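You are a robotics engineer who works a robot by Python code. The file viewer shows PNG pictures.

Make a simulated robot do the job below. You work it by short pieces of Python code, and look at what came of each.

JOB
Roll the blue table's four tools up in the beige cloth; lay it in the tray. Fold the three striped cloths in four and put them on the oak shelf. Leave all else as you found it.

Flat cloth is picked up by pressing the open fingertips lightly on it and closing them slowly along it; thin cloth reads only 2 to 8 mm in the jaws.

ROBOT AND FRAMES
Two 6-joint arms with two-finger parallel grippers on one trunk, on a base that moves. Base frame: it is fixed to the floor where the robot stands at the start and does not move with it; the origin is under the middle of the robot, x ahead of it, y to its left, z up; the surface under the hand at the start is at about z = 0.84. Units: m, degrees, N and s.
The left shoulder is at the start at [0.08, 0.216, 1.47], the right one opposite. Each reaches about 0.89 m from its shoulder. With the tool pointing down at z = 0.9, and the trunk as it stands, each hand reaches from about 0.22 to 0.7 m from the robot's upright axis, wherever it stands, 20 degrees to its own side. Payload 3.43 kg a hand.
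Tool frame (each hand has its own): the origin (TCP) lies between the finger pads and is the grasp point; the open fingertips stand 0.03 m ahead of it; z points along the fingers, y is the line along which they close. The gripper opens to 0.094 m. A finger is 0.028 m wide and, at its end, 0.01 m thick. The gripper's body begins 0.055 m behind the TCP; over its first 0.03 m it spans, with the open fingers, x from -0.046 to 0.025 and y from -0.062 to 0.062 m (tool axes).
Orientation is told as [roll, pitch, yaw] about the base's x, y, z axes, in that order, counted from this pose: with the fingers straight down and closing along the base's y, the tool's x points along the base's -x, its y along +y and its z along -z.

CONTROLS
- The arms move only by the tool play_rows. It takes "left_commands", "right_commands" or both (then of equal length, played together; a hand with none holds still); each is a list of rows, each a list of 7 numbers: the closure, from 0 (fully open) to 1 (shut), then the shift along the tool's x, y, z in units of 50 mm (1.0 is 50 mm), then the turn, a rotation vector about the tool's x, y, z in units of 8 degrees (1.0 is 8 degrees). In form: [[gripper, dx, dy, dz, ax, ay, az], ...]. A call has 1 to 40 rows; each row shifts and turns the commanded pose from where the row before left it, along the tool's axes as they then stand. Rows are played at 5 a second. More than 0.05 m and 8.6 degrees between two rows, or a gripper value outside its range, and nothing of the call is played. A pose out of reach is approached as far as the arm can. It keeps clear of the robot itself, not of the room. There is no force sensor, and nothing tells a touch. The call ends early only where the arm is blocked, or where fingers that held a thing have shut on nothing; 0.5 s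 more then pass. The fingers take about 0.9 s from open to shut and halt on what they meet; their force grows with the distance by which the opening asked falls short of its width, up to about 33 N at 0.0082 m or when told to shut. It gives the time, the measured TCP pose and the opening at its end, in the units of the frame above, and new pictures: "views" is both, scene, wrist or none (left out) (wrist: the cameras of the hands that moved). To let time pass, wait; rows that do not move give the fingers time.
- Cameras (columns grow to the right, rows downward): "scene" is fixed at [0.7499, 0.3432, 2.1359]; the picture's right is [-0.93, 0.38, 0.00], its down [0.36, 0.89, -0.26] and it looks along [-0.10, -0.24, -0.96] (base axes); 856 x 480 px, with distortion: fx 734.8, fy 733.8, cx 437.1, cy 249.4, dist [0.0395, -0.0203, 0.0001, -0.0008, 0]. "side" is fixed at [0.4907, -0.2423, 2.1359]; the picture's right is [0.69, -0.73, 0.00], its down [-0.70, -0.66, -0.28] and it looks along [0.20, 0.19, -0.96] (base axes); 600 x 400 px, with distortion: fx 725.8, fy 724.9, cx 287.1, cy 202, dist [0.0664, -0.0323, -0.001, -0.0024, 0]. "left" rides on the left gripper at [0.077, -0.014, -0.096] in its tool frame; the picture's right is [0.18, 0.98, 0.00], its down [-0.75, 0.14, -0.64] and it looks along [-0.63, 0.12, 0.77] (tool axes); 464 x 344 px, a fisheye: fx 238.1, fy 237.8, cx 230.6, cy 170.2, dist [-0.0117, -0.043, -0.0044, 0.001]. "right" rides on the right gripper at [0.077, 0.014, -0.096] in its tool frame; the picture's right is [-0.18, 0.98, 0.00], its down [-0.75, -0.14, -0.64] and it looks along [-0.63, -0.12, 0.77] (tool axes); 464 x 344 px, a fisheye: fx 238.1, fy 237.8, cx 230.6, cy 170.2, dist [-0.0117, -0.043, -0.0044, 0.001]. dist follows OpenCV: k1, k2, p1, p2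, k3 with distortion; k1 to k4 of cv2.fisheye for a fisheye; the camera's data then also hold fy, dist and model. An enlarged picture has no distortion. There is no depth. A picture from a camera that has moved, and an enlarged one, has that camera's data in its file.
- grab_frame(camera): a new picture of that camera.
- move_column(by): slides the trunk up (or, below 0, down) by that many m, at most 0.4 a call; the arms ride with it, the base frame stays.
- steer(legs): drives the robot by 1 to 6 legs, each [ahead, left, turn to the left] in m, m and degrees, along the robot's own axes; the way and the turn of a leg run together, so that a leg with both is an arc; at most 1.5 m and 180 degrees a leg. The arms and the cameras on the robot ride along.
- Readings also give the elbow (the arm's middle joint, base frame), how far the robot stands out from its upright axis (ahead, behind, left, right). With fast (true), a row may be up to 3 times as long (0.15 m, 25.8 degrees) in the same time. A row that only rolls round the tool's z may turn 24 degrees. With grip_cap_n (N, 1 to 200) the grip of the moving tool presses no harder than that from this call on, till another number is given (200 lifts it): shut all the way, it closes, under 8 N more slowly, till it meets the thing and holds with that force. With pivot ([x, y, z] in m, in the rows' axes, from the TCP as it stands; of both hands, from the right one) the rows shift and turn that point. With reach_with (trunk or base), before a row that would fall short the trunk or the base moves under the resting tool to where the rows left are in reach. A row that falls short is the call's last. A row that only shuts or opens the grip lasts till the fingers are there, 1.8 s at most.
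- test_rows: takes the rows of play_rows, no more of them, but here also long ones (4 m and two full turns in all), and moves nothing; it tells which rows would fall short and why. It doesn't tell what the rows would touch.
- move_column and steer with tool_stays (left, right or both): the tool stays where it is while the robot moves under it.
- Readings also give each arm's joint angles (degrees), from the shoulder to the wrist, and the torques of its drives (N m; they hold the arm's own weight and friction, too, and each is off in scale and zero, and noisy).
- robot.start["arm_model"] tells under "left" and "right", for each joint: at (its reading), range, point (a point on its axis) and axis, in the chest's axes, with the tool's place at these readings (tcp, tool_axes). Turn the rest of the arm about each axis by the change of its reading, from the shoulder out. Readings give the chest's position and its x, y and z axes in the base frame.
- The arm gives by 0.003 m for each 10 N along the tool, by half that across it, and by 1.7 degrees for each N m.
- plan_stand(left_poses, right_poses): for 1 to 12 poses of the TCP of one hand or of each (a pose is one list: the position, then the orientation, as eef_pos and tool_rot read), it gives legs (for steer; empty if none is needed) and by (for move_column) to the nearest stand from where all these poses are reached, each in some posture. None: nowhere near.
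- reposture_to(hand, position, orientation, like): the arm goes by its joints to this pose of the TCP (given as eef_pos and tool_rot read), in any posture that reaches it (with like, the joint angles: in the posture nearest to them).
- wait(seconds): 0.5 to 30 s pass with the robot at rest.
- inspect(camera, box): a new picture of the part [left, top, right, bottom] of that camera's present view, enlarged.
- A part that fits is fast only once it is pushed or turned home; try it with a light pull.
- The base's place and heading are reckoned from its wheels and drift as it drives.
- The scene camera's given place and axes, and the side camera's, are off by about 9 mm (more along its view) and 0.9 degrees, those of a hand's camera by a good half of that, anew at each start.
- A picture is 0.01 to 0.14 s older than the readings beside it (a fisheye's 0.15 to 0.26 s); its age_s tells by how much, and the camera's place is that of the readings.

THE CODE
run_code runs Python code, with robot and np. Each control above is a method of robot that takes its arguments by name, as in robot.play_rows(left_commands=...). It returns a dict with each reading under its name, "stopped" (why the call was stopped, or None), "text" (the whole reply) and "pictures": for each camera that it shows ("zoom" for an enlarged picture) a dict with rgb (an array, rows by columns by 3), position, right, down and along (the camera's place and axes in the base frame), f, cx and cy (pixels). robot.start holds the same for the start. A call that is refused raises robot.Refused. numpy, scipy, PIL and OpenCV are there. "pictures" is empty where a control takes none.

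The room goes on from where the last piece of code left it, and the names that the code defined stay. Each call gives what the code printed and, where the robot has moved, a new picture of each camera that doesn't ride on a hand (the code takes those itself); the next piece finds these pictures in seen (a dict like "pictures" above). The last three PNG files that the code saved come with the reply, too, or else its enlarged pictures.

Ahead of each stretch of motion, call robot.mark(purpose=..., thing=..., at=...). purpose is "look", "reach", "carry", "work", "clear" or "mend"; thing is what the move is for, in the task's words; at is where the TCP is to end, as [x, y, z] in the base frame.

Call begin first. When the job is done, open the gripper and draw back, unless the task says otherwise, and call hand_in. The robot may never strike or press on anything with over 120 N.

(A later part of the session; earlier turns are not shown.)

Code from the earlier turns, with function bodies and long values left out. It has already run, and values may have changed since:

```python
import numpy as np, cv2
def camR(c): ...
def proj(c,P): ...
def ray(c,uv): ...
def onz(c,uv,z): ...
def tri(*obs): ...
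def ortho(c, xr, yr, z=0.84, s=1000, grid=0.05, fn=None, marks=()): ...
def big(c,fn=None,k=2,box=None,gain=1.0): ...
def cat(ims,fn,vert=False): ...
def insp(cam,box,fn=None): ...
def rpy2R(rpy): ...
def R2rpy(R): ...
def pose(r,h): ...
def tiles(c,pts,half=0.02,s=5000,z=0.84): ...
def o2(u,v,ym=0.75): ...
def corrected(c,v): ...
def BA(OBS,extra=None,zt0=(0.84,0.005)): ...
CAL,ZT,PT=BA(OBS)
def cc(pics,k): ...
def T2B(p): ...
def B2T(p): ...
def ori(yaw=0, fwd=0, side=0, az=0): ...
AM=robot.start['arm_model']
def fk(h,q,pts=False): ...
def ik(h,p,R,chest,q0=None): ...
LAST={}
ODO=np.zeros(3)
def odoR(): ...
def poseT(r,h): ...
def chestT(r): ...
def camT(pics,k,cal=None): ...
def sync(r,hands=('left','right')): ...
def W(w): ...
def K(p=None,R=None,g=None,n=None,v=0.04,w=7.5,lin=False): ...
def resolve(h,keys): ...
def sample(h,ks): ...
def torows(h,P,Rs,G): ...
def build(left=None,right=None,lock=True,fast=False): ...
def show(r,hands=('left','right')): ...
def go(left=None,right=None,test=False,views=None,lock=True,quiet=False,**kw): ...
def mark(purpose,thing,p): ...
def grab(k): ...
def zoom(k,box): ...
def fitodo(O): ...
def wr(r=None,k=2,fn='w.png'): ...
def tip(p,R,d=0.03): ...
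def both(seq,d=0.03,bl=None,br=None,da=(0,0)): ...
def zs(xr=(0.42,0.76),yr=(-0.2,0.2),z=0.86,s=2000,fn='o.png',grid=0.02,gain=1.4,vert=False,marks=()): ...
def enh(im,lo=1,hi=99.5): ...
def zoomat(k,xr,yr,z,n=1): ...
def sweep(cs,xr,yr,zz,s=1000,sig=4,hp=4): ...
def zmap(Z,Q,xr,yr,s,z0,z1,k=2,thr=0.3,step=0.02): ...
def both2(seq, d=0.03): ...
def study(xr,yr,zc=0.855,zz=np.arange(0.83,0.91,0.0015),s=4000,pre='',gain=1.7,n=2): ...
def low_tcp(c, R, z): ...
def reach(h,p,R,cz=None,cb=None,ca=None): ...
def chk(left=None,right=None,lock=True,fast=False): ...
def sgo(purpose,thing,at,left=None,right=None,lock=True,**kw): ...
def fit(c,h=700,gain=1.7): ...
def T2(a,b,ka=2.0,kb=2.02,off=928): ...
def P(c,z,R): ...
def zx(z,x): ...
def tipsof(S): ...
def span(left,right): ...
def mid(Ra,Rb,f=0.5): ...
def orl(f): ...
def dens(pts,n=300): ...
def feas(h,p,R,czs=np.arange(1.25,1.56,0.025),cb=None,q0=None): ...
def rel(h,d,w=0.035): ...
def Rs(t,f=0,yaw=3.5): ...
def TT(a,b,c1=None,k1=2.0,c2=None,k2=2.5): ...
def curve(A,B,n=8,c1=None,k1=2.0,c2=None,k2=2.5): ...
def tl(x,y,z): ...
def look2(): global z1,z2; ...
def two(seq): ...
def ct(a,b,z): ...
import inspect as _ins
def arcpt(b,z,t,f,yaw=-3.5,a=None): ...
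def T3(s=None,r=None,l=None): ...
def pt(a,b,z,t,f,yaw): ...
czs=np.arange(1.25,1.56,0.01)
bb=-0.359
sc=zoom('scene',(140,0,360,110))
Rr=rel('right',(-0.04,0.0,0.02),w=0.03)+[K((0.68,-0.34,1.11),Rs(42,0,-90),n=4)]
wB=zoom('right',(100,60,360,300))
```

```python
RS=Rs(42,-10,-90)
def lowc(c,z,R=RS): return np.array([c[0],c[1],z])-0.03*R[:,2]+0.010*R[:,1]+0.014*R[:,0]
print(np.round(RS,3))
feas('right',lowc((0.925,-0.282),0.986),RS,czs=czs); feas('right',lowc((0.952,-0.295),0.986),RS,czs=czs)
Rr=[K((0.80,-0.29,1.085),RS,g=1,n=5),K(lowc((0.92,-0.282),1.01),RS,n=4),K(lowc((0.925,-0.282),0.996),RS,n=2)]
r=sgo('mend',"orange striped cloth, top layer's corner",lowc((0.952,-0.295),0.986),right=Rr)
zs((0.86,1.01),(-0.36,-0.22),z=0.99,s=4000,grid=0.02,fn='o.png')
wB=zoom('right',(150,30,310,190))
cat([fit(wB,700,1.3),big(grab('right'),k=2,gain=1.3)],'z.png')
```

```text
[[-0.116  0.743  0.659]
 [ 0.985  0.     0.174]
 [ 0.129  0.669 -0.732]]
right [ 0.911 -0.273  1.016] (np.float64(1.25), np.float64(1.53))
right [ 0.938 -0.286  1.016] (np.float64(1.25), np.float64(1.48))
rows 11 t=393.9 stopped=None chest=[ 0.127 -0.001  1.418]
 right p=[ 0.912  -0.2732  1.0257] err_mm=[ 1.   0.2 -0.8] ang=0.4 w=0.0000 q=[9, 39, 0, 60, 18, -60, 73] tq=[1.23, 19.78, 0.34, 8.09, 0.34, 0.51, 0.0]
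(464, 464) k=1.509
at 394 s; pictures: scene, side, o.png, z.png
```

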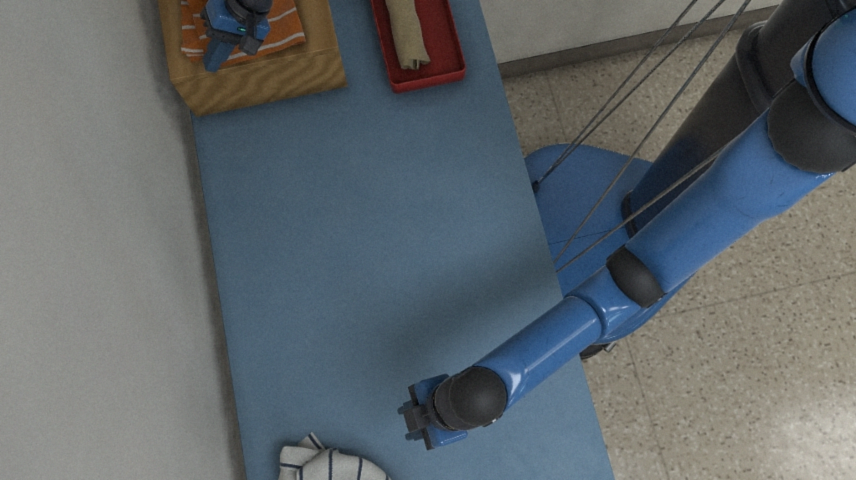

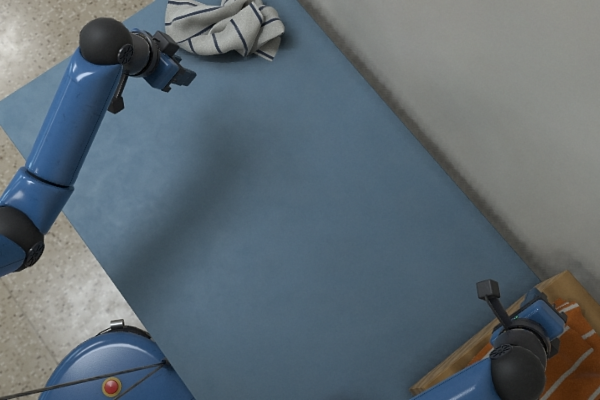

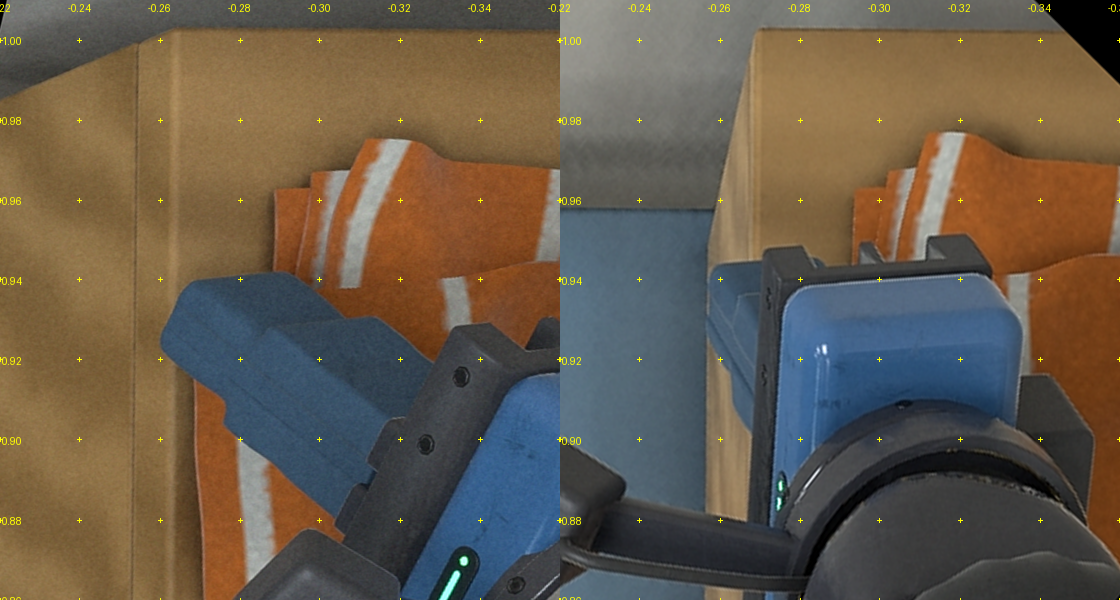

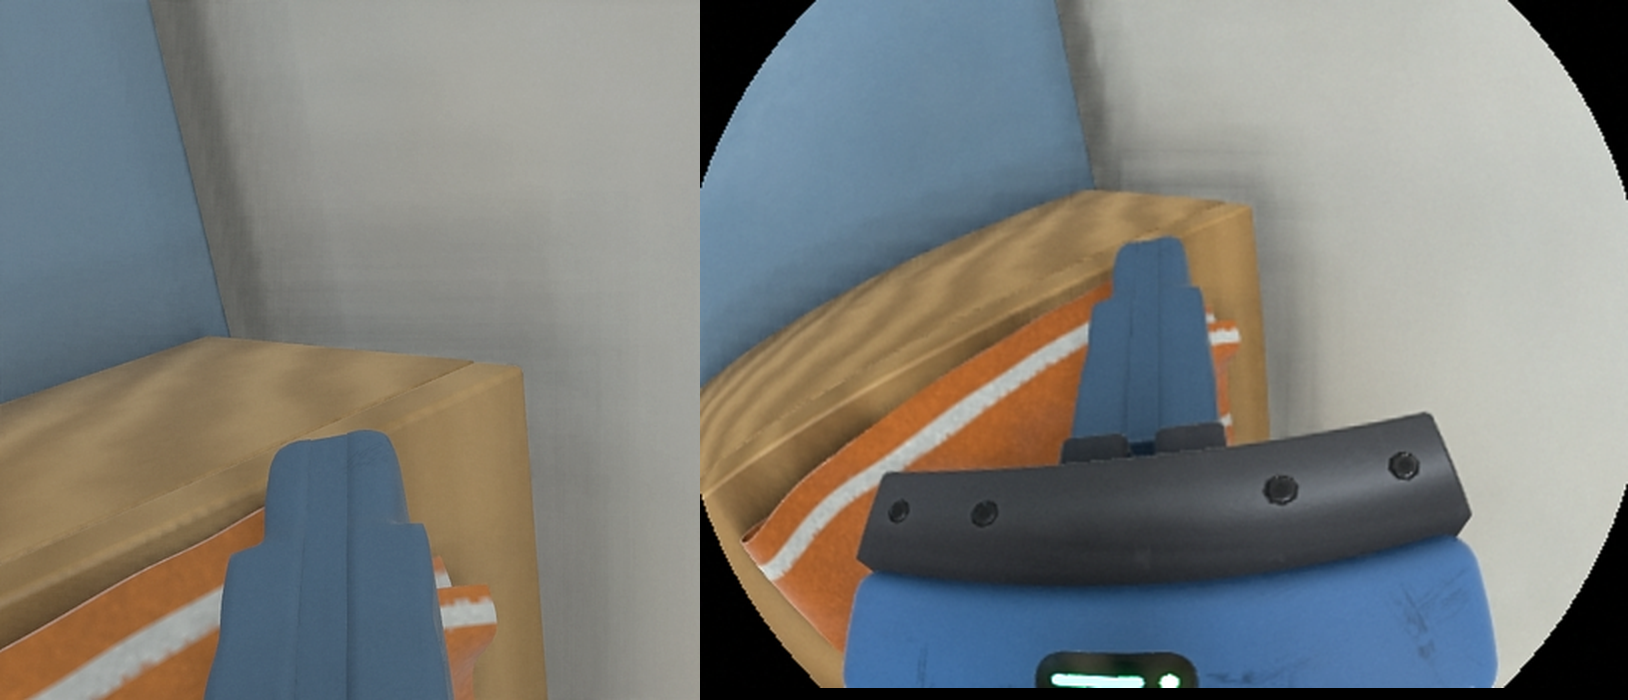

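```python
r=go(right=[K(lowc((0.924,-0.284),0.9825),RS,n=3,lin=True)])
zs((0.86,1.01),(-0.36,-0.22),z=0.99,s=4000,grid=0.02,fn='o.png')
```

```text
rows 3 t=394.8 stopped=None chest=[ 0.125 -0.001  1.418]
 right p=[ 0.9114 -0.2748  1.0167] err_mm=[1.3 0.7 3.7] ang=0.5 w=0.0000 q=[9, 39, 0, 58, 19, -58, 72] tq=[2.31, 14.6, 0.35, 4.74, -0.05, -0.45, -0.01]
at 395 s; pictures: scene, side, o.png
```

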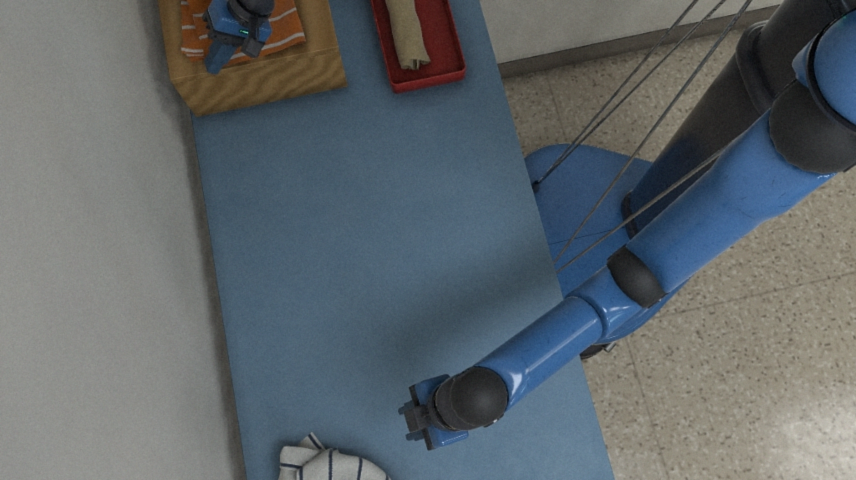

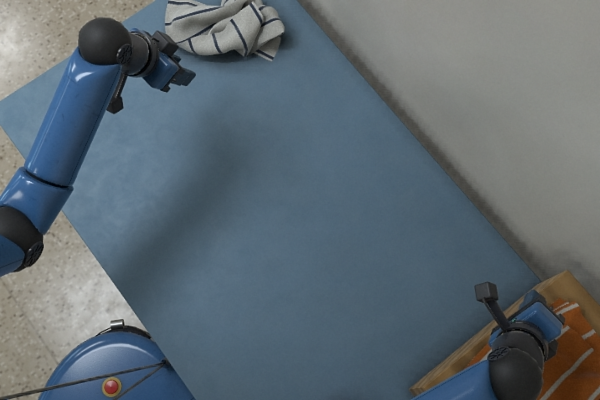

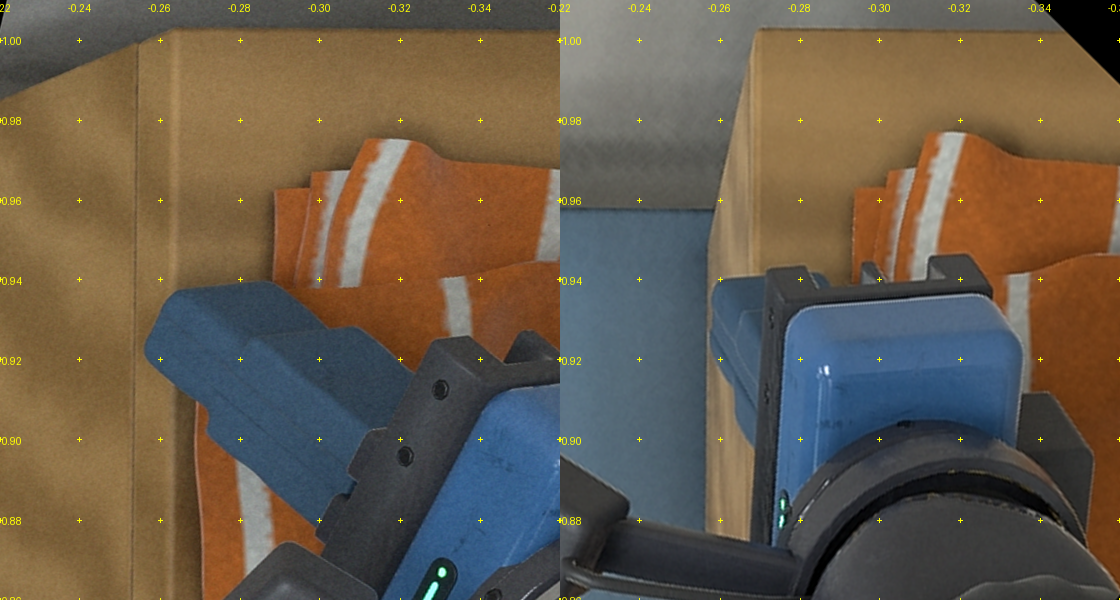

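```python
r=go(right=[K(lowc((0.926,-0.285),0.9850),RS,n=1,lin=True),K(lowc((0.951,-0.297),0.9855),RS,n=6,lin=True)])
zs((0.74,1.01),(-0.44,-0.22),z=0.99,s=3000,grid=0.02,fn='o.png')
big(grab('right'),k=2,gain=1.3).save('z.png')
```

```text
rows 7 t=396.5 stopped=None chest=[ 0.126 -0.001  1.418]
 right p=[ 0.9375 -0.2877  1.017 ] err_mm=[0.4 0.7 1. ] ang=0.4 w=0.0000 q=[10, 46, 0, 46, 21, -54, 69] tq=[2.02, 19.49, 0.35, 6.77, 0.18, 0.26, -0.01]
at 397 s; pictures: scene, side, o.png, z.png
```

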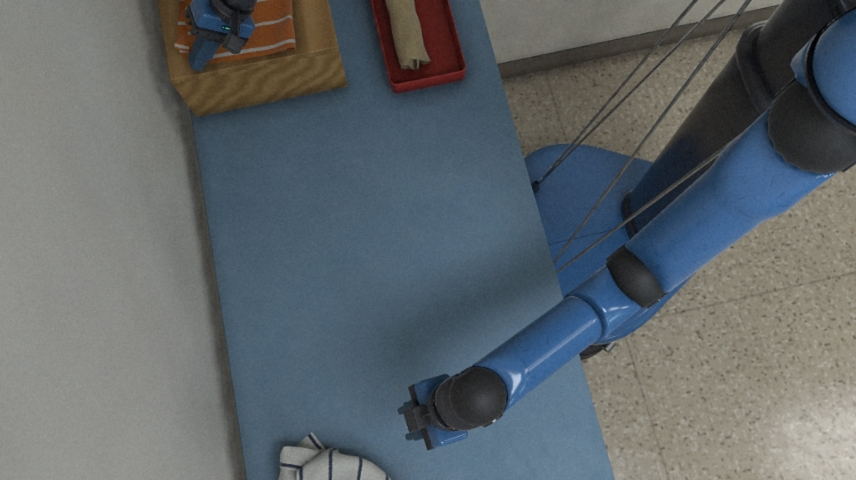

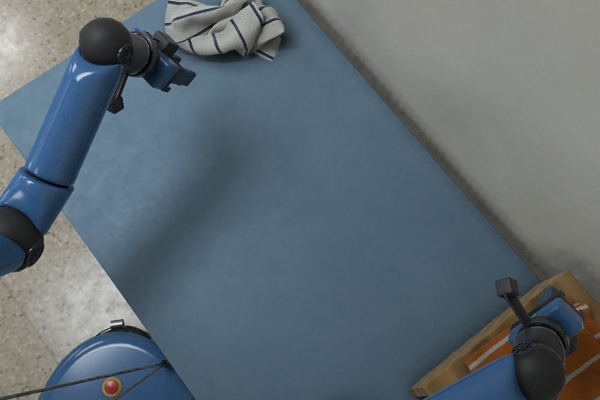

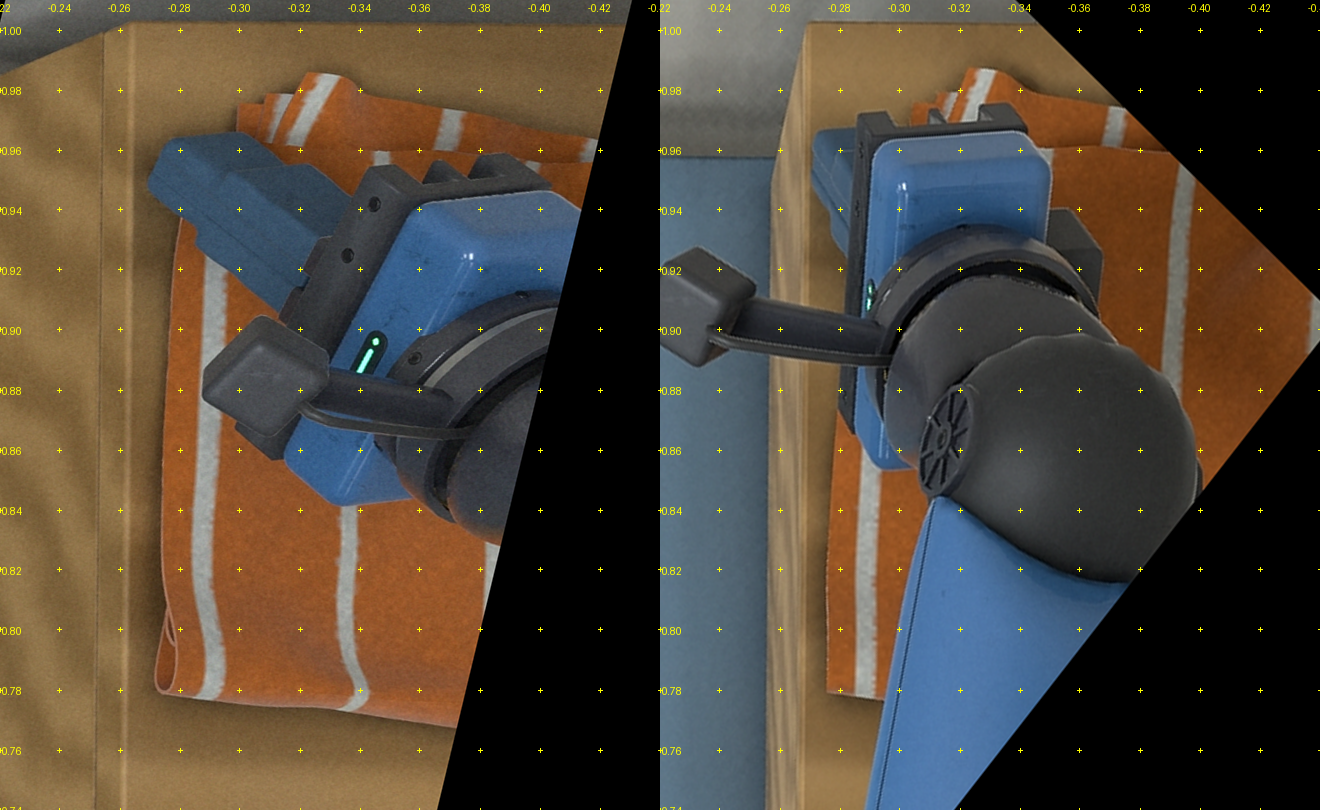

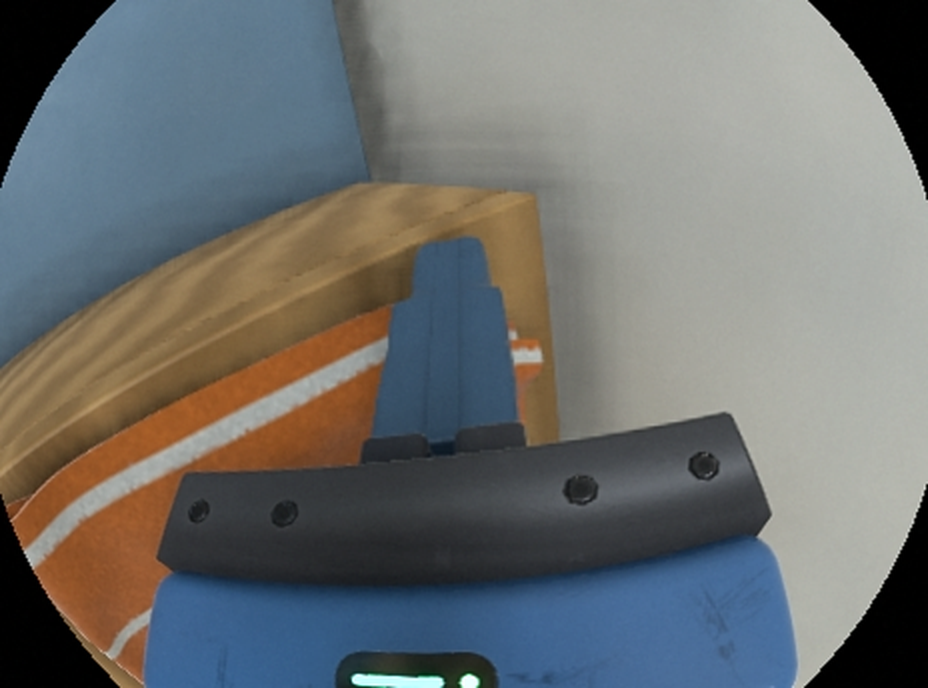

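```python
Rr=[K(lowc((0.945,-0.296),1.005),RS,n=2),K((0.82,-0.27,1.10),Rs(40,-5,-75),g=W(0.02),n=4),K((0.66,-0.20,1.07),ori(-25,28),g=W(0.03),n=6),K((0.58,-0.14,1.0),ori(20,20),n=6)]
r=sgo('clear','orange striped cloth',(0.58,-0.14,1.0),right=Rr)
zs((0.72,1.02),(-0.47,-0.25),z=0.99,s=2500,grid=0.02,fn='o.png')
cs,Z,Q=study((0.84,0.98),(0.34,0.48),zc=0.845,zz=np.arange(0.83,0.91,0.001),s=5000,gain=1.2)
```

```text
Traceback (most recent call last):
  File "code183", line 2, in <module>
    r=sgo('clear','orange striped cloth',(0.58,-0.14,1.0),right=Rr)
  File "code72", line 11, in sgo
    mark(purpose,thing,at); return go(left,right,lock=lock,**kw)
                                   ~~^^^^^^^^^^^^^^^^^^^^^^^^^^^
Refused: row 7 steps farther than a row can; nothing moved
at 397 s; pictures: scene, side
```

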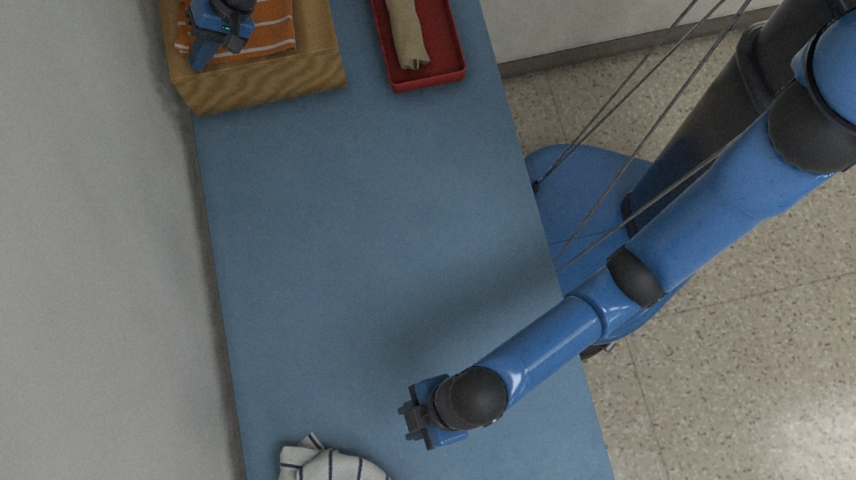

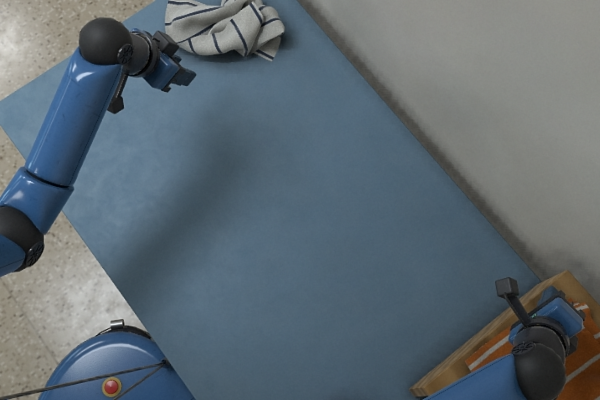

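```python
sd=zoomat('side',(0.84,0.98),(0.34,0.50),(0.84,0.89),n=2); sc=zoomat('scene',(0.86,0.96),(0.35,0.42),(0.84,0.88),n=2)
cat([fit(sd,792,1.1).crop((150,0,1100,792)),fit(sc,958,1.3).crop((350,0,1350,958))],'z.png')
wB=zoom('left',(180,80,370,200)); fit(wB,928,1.1).save('z2.png')
czs2=np.arange(1.15,1.56,0.01)
for t in (8,12,16,20,25):
    print(t,end=' '); feas('left',*pt(0.893,0.39,0.842,-t,0,100),czs=czs2)
print(robot.start['text'][:1500])
```

```text
(600, 396) k=2.000
(856, 479) k=2.000
(464, 464) k=2.000
8 left [0.889 0.389 0.872] (np.float64(1.15), np.float64(1.17))
12 left [0.887 0.389 0.871] (np.float64(1.15), np.float64(1.24))
16 left [0.885 0.389 0.871] (np.float64(1.15), np.float64(1.29))
20 left [0.883 0.388 0.87 ] (np.float64(1.15), np.float64(1.33))
25 left [0.881 0.388 0.869] (np.float64(1.15), np.float64(1.36))
clock: 0.0
left_eef_pos: [0.6159, 0.2193, 1.0787]
left_tool_rot: [0.0, 0.0, 0.0]
left_width: 0.094
left_joint angles: [0.4, 33.4, 0.0, 80.6, 0.0, -114.1, -0.4]
left_joint torques: [-0.21, 22.05, 0.04, 6.53, 0.04, -0.11, -0.06]
left_elbow: [0.311, 0.217, 1.188]
right_eef_pos: [0.4857, -0.1567, 0.9733]
right_tool_rot: [0.0, 0.0, -0.1]
right_width: 0.094
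right_joint angles: [-8.3, 9.4, 0.0, 98.0, 0.0, -107.4, 8.3]
right_joint torques: [1.46, 11.38, 0.38, 6.92, 0.05, -0.21, -0.04]
right_elbow: [0.175, -0.202, 1.119]
trunk travel left (down, up): [-0.802, 0.038]
robot x, y, heading: [-0.0037, 0.0002, 0.1]
stands out: [0.66, 0.33, 0.3, 0.3]
chest position: [0.0004, -0.0, 1.4702]
chest axes: [[1.0, 0.0, -0.0003], [0.0, 1.0, 0.0], [0.0003, 0.0, 1.0]]
at 397 s; pictures: z.png, z2.png
```

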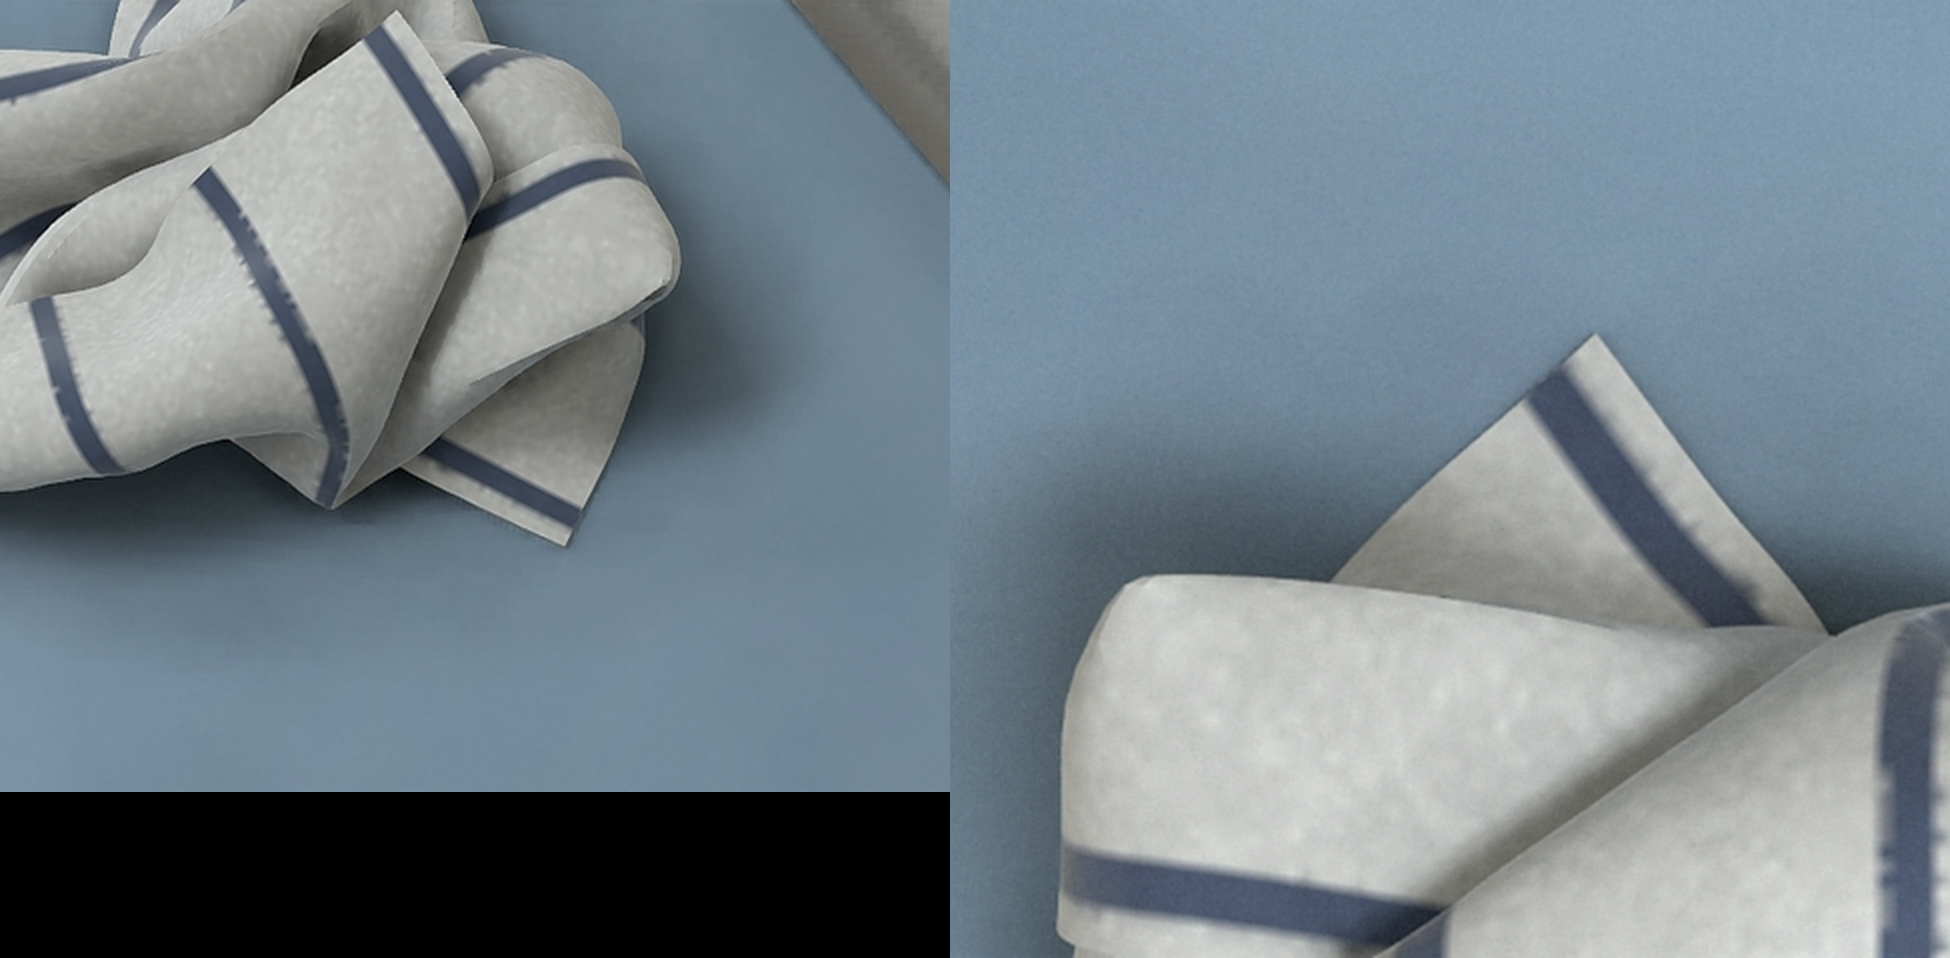

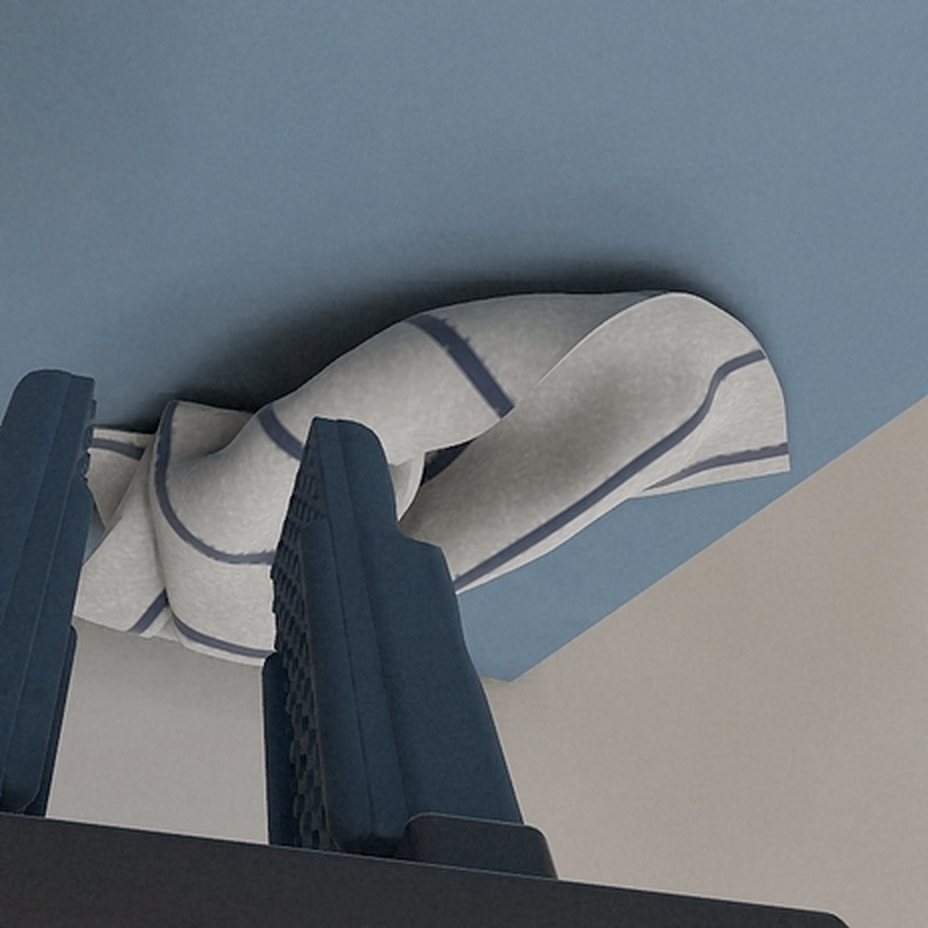

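```python
sd=zoomat('side',(0.76,0.90),(0.52,0.62),(0.84,0.87),n=2)
wB=zoom('left',(280,90,370,165))
cat([fit(sd,792,1.1).crop((100,0,1150,792)),fit(wB,928,1.1)],'z.png')
for cb in (0.1,0.15,0.2,0.25):
    print(cb,end=' '); feas('left',*pt(0.822,0.58,0.841,-3,0,-45),czs=czs2,cb=cb)
print(AM['left'][6] if isinstance(AM['left'],list) else {k:(v if k!='joints' else v[6]) for k,v in AM['left'].items()})
print('ODO',ODO); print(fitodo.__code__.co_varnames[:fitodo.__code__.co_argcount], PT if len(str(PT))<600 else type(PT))
import dis
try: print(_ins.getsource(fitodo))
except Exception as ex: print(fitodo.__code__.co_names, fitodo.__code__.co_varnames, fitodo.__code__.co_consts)
```

```text
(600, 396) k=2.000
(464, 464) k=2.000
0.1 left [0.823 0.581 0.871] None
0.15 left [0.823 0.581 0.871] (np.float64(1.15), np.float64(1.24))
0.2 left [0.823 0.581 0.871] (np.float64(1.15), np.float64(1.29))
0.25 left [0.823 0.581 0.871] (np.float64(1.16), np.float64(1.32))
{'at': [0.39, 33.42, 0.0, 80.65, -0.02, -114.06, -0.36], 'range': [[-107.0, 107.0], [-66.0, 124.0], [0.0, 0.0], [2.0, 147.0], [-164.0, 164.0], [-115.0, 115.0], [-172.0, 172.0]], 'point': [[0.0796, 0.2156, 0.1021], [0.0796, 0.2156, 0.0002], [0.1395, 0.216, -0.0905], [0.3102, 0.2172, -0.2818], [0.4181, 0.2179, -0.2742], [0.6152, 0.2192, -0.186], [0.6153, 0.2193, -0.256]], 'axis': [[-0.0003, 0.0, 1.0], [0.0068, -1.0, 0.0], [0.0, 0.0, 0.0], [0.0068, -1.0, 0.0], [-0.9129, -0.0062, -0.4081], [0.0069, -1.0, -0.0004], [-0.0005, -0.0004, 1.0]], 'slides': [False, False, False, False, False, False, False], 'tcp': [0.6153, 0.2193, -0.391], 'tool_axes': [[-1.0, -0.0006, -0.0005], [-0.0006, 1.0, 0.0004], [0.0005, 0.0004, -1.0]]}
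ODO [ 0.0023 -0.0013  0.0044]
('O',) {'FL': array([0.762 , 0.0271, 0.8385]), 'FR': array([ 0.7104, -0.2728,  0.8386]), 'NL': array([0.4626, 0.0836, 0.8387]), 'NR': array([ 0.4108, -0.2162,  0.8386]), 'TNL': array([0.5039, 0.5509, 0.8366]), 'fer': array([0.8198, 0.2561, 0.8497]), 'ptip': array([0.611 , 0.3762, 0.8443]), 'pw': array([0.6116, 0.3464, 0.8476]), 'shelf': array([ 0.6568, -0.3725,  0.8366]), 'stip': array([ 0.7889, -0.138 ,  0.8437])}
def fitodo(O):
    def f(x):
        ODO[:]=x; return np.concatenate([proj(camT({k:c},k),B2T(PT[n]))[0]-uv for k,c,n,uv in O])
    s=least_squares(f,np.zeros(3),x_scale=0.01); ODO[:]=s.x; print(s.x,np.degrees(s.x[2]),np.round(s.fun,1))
at 397 s; pictures: z.png
```

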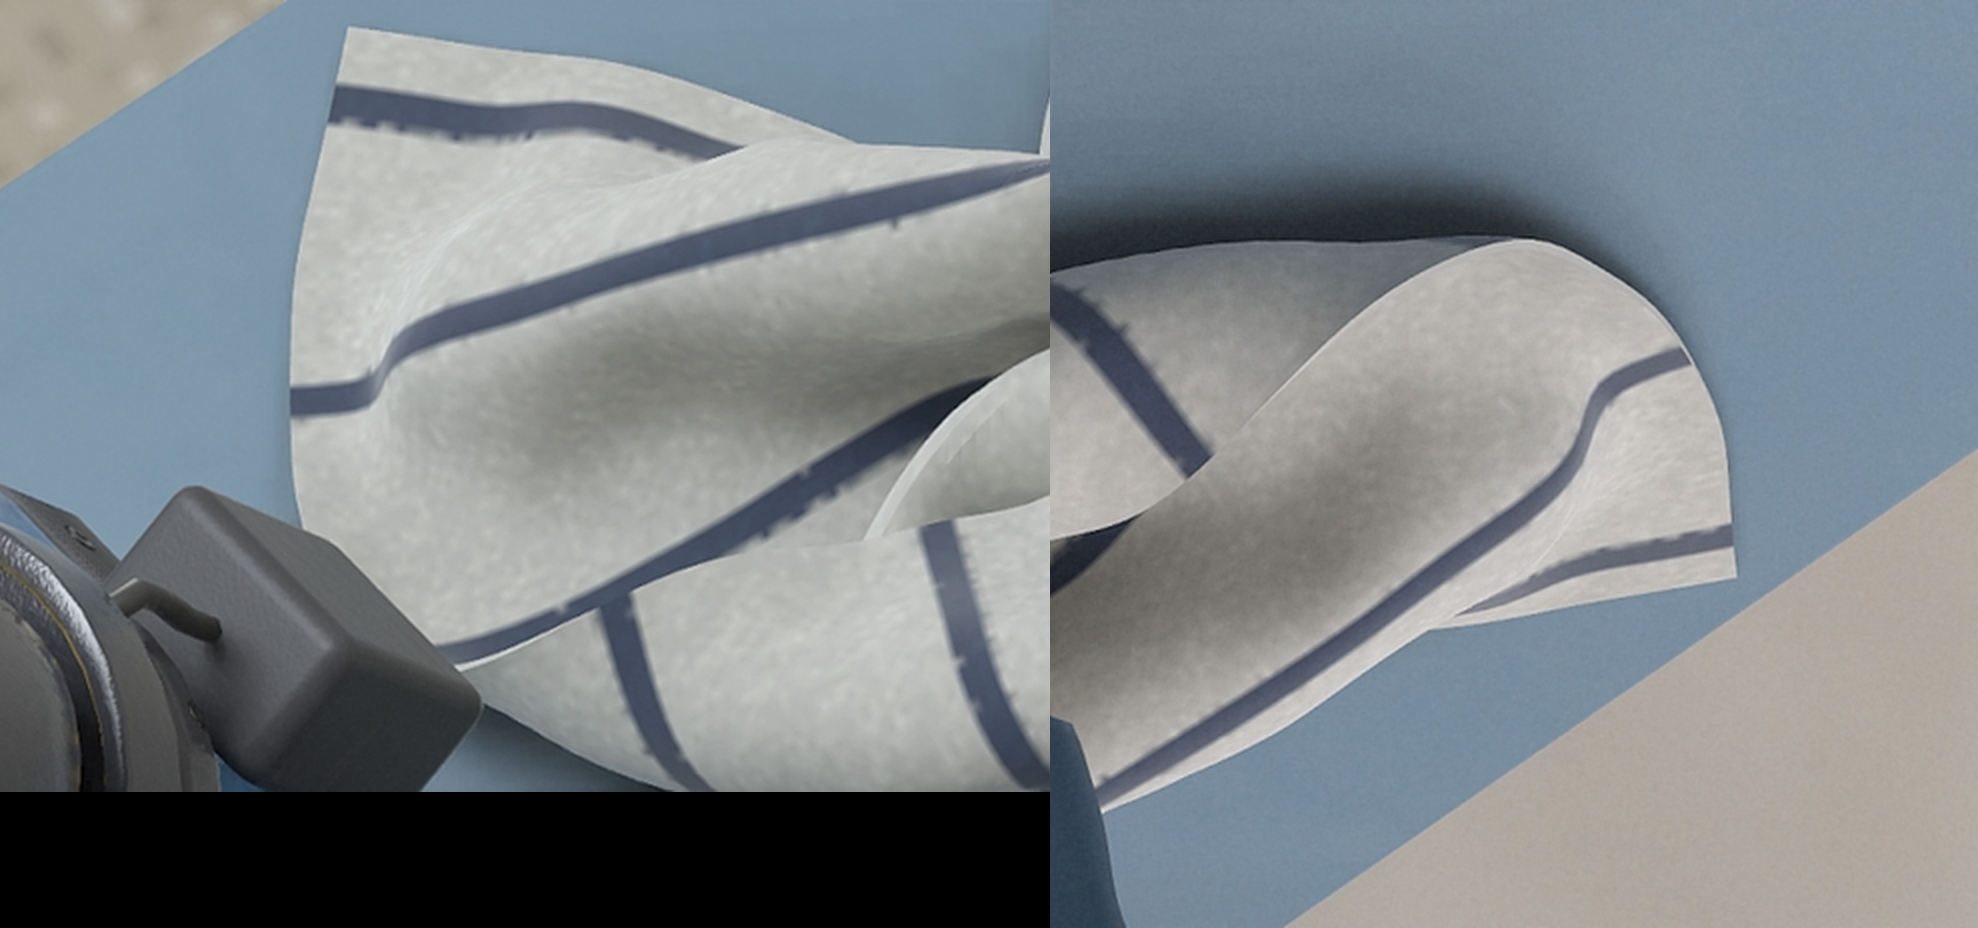

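```python
f_=lambda s,w:TT((s[0]+100,s[1]),(w[0]-1050,w[1]),sd,2,wB,2)
print('C1',f_((349,27),(1737,577))); print('s1',f_((334,104),(1732,537))); print('s2',f_((291,402),(1687,356))); print('kink',f_((378,385),(1600,398)))
print('long edge'); curve([(449,27),(600,48),(720,64),(830,98)],[(687,577),(560,600),(450,620),(390,628)],n=6,c1=sd,k1=2,c2=wB,k2=2)
print('stripe2'); curve([(478,385),(510,343),(700,283),(900,222),(1140,163)],[(550,398),(525,455),(470,513),(300,640),(55,798)],n=7,c1=sd,k1=2,c2=wB,k2=2)
c2=dict(sd); ortho(sd,(0.76,0.90),(0.50,0.63),z=0.838,s=5000,grid=0.01).save('o.png')
```

```text
C1 (array([0.824 , 0.6085, 0.8439]), 0.001)
s1 (array([0.8146, 0.5991, 0.8446]), 0.0011)
s2 (array([0.7811, 0.5623, 0.8453]), 0.0009)
kink (array([0.7927, 0.5566, 0.8457]), 0.001)
long edge
   (array([0.8241, 0.6068, 0.8451]), 0.0) 7
   (array([0.832 , 0.5983, 0.8452]), 0.0001) 45
   (array([0.8399, 0.5897, 0.8455]), 0.0) 82
   (array([0.848 , 0.5813, 0.8455]), 0.0) 118
   (array([0.8555, 0.5734, 0.8445]), 0.0004) 149
   (array([0.862 , 0.5725, 0.8385]), 0.0058) 149
stripe2
   (array([0.7871, 0.54  , 0.8735]), 0.0) 27
   (array([0.8041, 0.5436, 0.8693]), 0.0001) 44
   (array([0.8178, 0.5304, 0.881 ]), 0.0) 80
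   (array([0.8322, 0.5215, 0.8874]), 0.0) 108
   (array([0.8467, 0.5133, 0.8925]), 0.0001) 133
   (array([0.8625, 0.5092, 0.8916]), 0.0015) 149
   (array([0.8813, 0.5143, 0.8786]), 0.0058) 149
at 397 s; pictures: o.png
```

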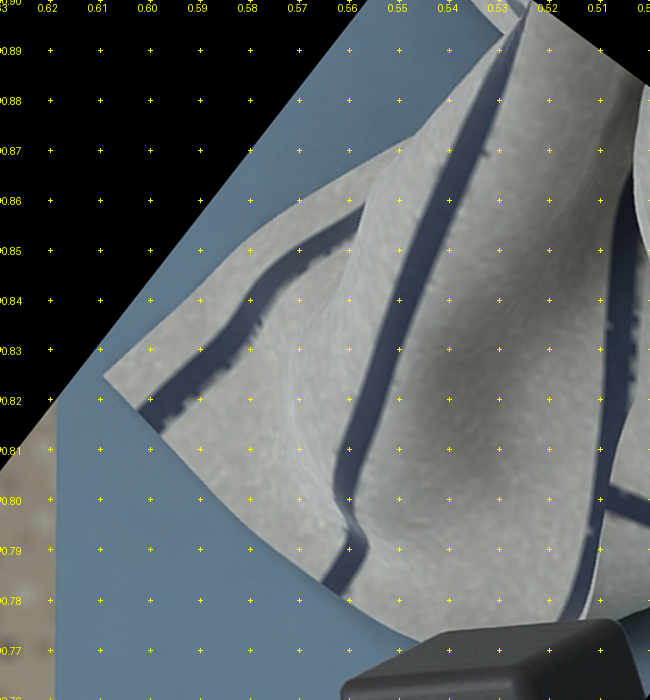

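```python
RC=Rs(0,0,-47)
for p_,R_ in (((0.79,0.36,1.07),Rs(0,0,-47)),((0.78,0.36,1.06),ori(-47,6))): feas('left',np.array(p_),R_,czs=czs2)
feas('right',np.array((0.58,-0.20,1.12)),ori(20,35),czs=czs2)
Rr=[K(lowc((0.945,-0.296),1.005),RS,n=2),K((0.82,-0.27,1.10),Rs(40,-5,-75),g=W(0.02),n=5),K((0.67,-0.22,1.12),ori(-25,36),g=W(0.03),n=8),K((0.58,-0.20,1.12),ori(20,35),n=7)]
L=[K(n=8),K((0.785,0.36,1.07),ori(-47,4),n=12)]
print(chk(L,Rr,False))
```

```text
left [0.79 0.36 1.07] (np.float64(1.4), np.float64(1.56))
left [0.78 0.36 1.06] (np.float64(1.38), np.float64(1.56))
right [ 0.58 -0.2   1.12] (np.float64(1.4), np.float64(1.56))
True
at 397 s; pictures: scene, side
```

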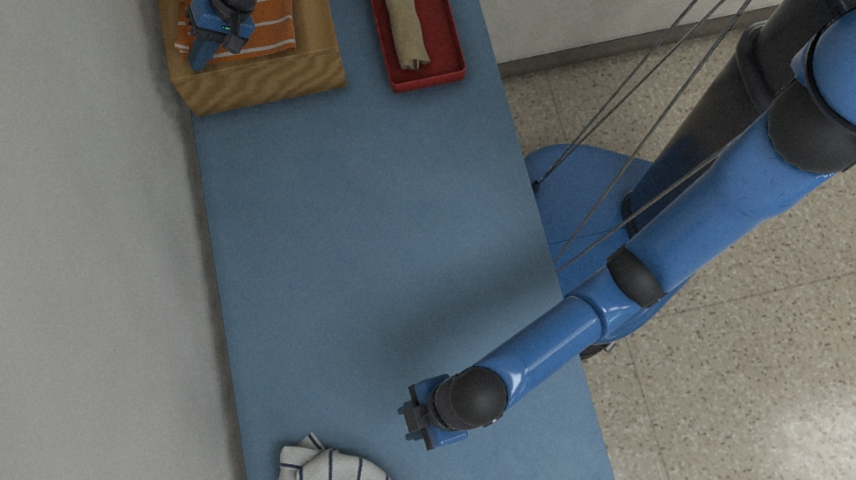

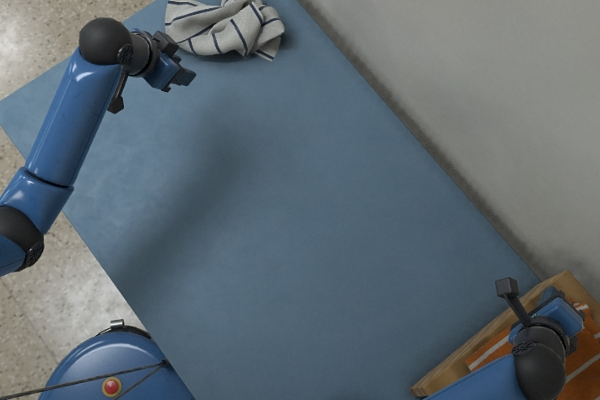

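```python
r=sgo('clear','orange striped cloth',(0.58,-0.20,1.12),left=L,right=Rr,lock=False)
zs((0.72,1.02),(-0.47,-0.25),z=0.99,s=2500,grid=0.02,fn='o.png')
wr()
print(LAST['r']['text'][:1400])
```

```text
rows 22 t=401.5 stopped=None chest=[ 0.127 -0.001  1.418]
 left p=[0.7847 0.3599 1.0701] err_mm=[-0.3 -0.1  0.1] ang=0.3 w=0.0298 q=[14, 44, 0, 70, 1, -110, -61] tq=[-0.19, 24.77, 0.14, 6.59, 0.01, -0.01, 0.01]
 right p=[ 0.5811 -0.1998  1.1205] err_mm=[1.1 0.2 0.5] ang=0.2 w=0.0300 q=[-4, 0, 0, 143, -2, -108, -18] tq=[1.88, 7.72, 0.32, 5.71, 0.01, 0.41, 0.01]
clock: 401.5
left_eef_pos: [0.8299, 0.2321, 1.0701]
left_tool_rot: [2.7, -2.8, -56.1]
left_width: 0.0298
left_joint angles: [14.5, 43.7, 0.0, 69.9, 1.3, -110.0, -61.0]
left_joint torques: [-0.19, 24.77, 0.14, 6.59, 0.01, -0.01, 0.01]
left_elbow: [0.512, 0.206, 1.181]
right_eef_pos: [0.5399, -0.2881, 1.1205]
right_tool_rot: [-13.7, -32.5, 15.0]
right_width: 0.03
right_joint angles: [-3.9, 0.3, 0.0, 143.3, -2.4, -108.5, -17.8]
right_joint torques: [1.88, 7.72, 0.32, 5.71, 0.01, 0.41, 0.01]
right_elbow: [0.206, -0.249, 1.055]
left joints allow a turn about the tool's z of: [110.0, -230.0]
right joints allow a turn about the tool's z of: [190.0, -150.0]
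trunk travel left (down, up): [-0.749, 0.091]
robot x, y, heading: [0.1246, -0.0178, -9.3]
stands out: [0.71, 0.39, 0.43, 0.34]
chest position: [0.1229, -0.0199, 1.4175]
chest axes: [[0.9874, -0.1584, -0.0004], [0.1584, 0.9874, 0.0], [0.0004, -0.0001, 1.0]]
at 401 s; pictures: scene, side, o.png, w.png
```

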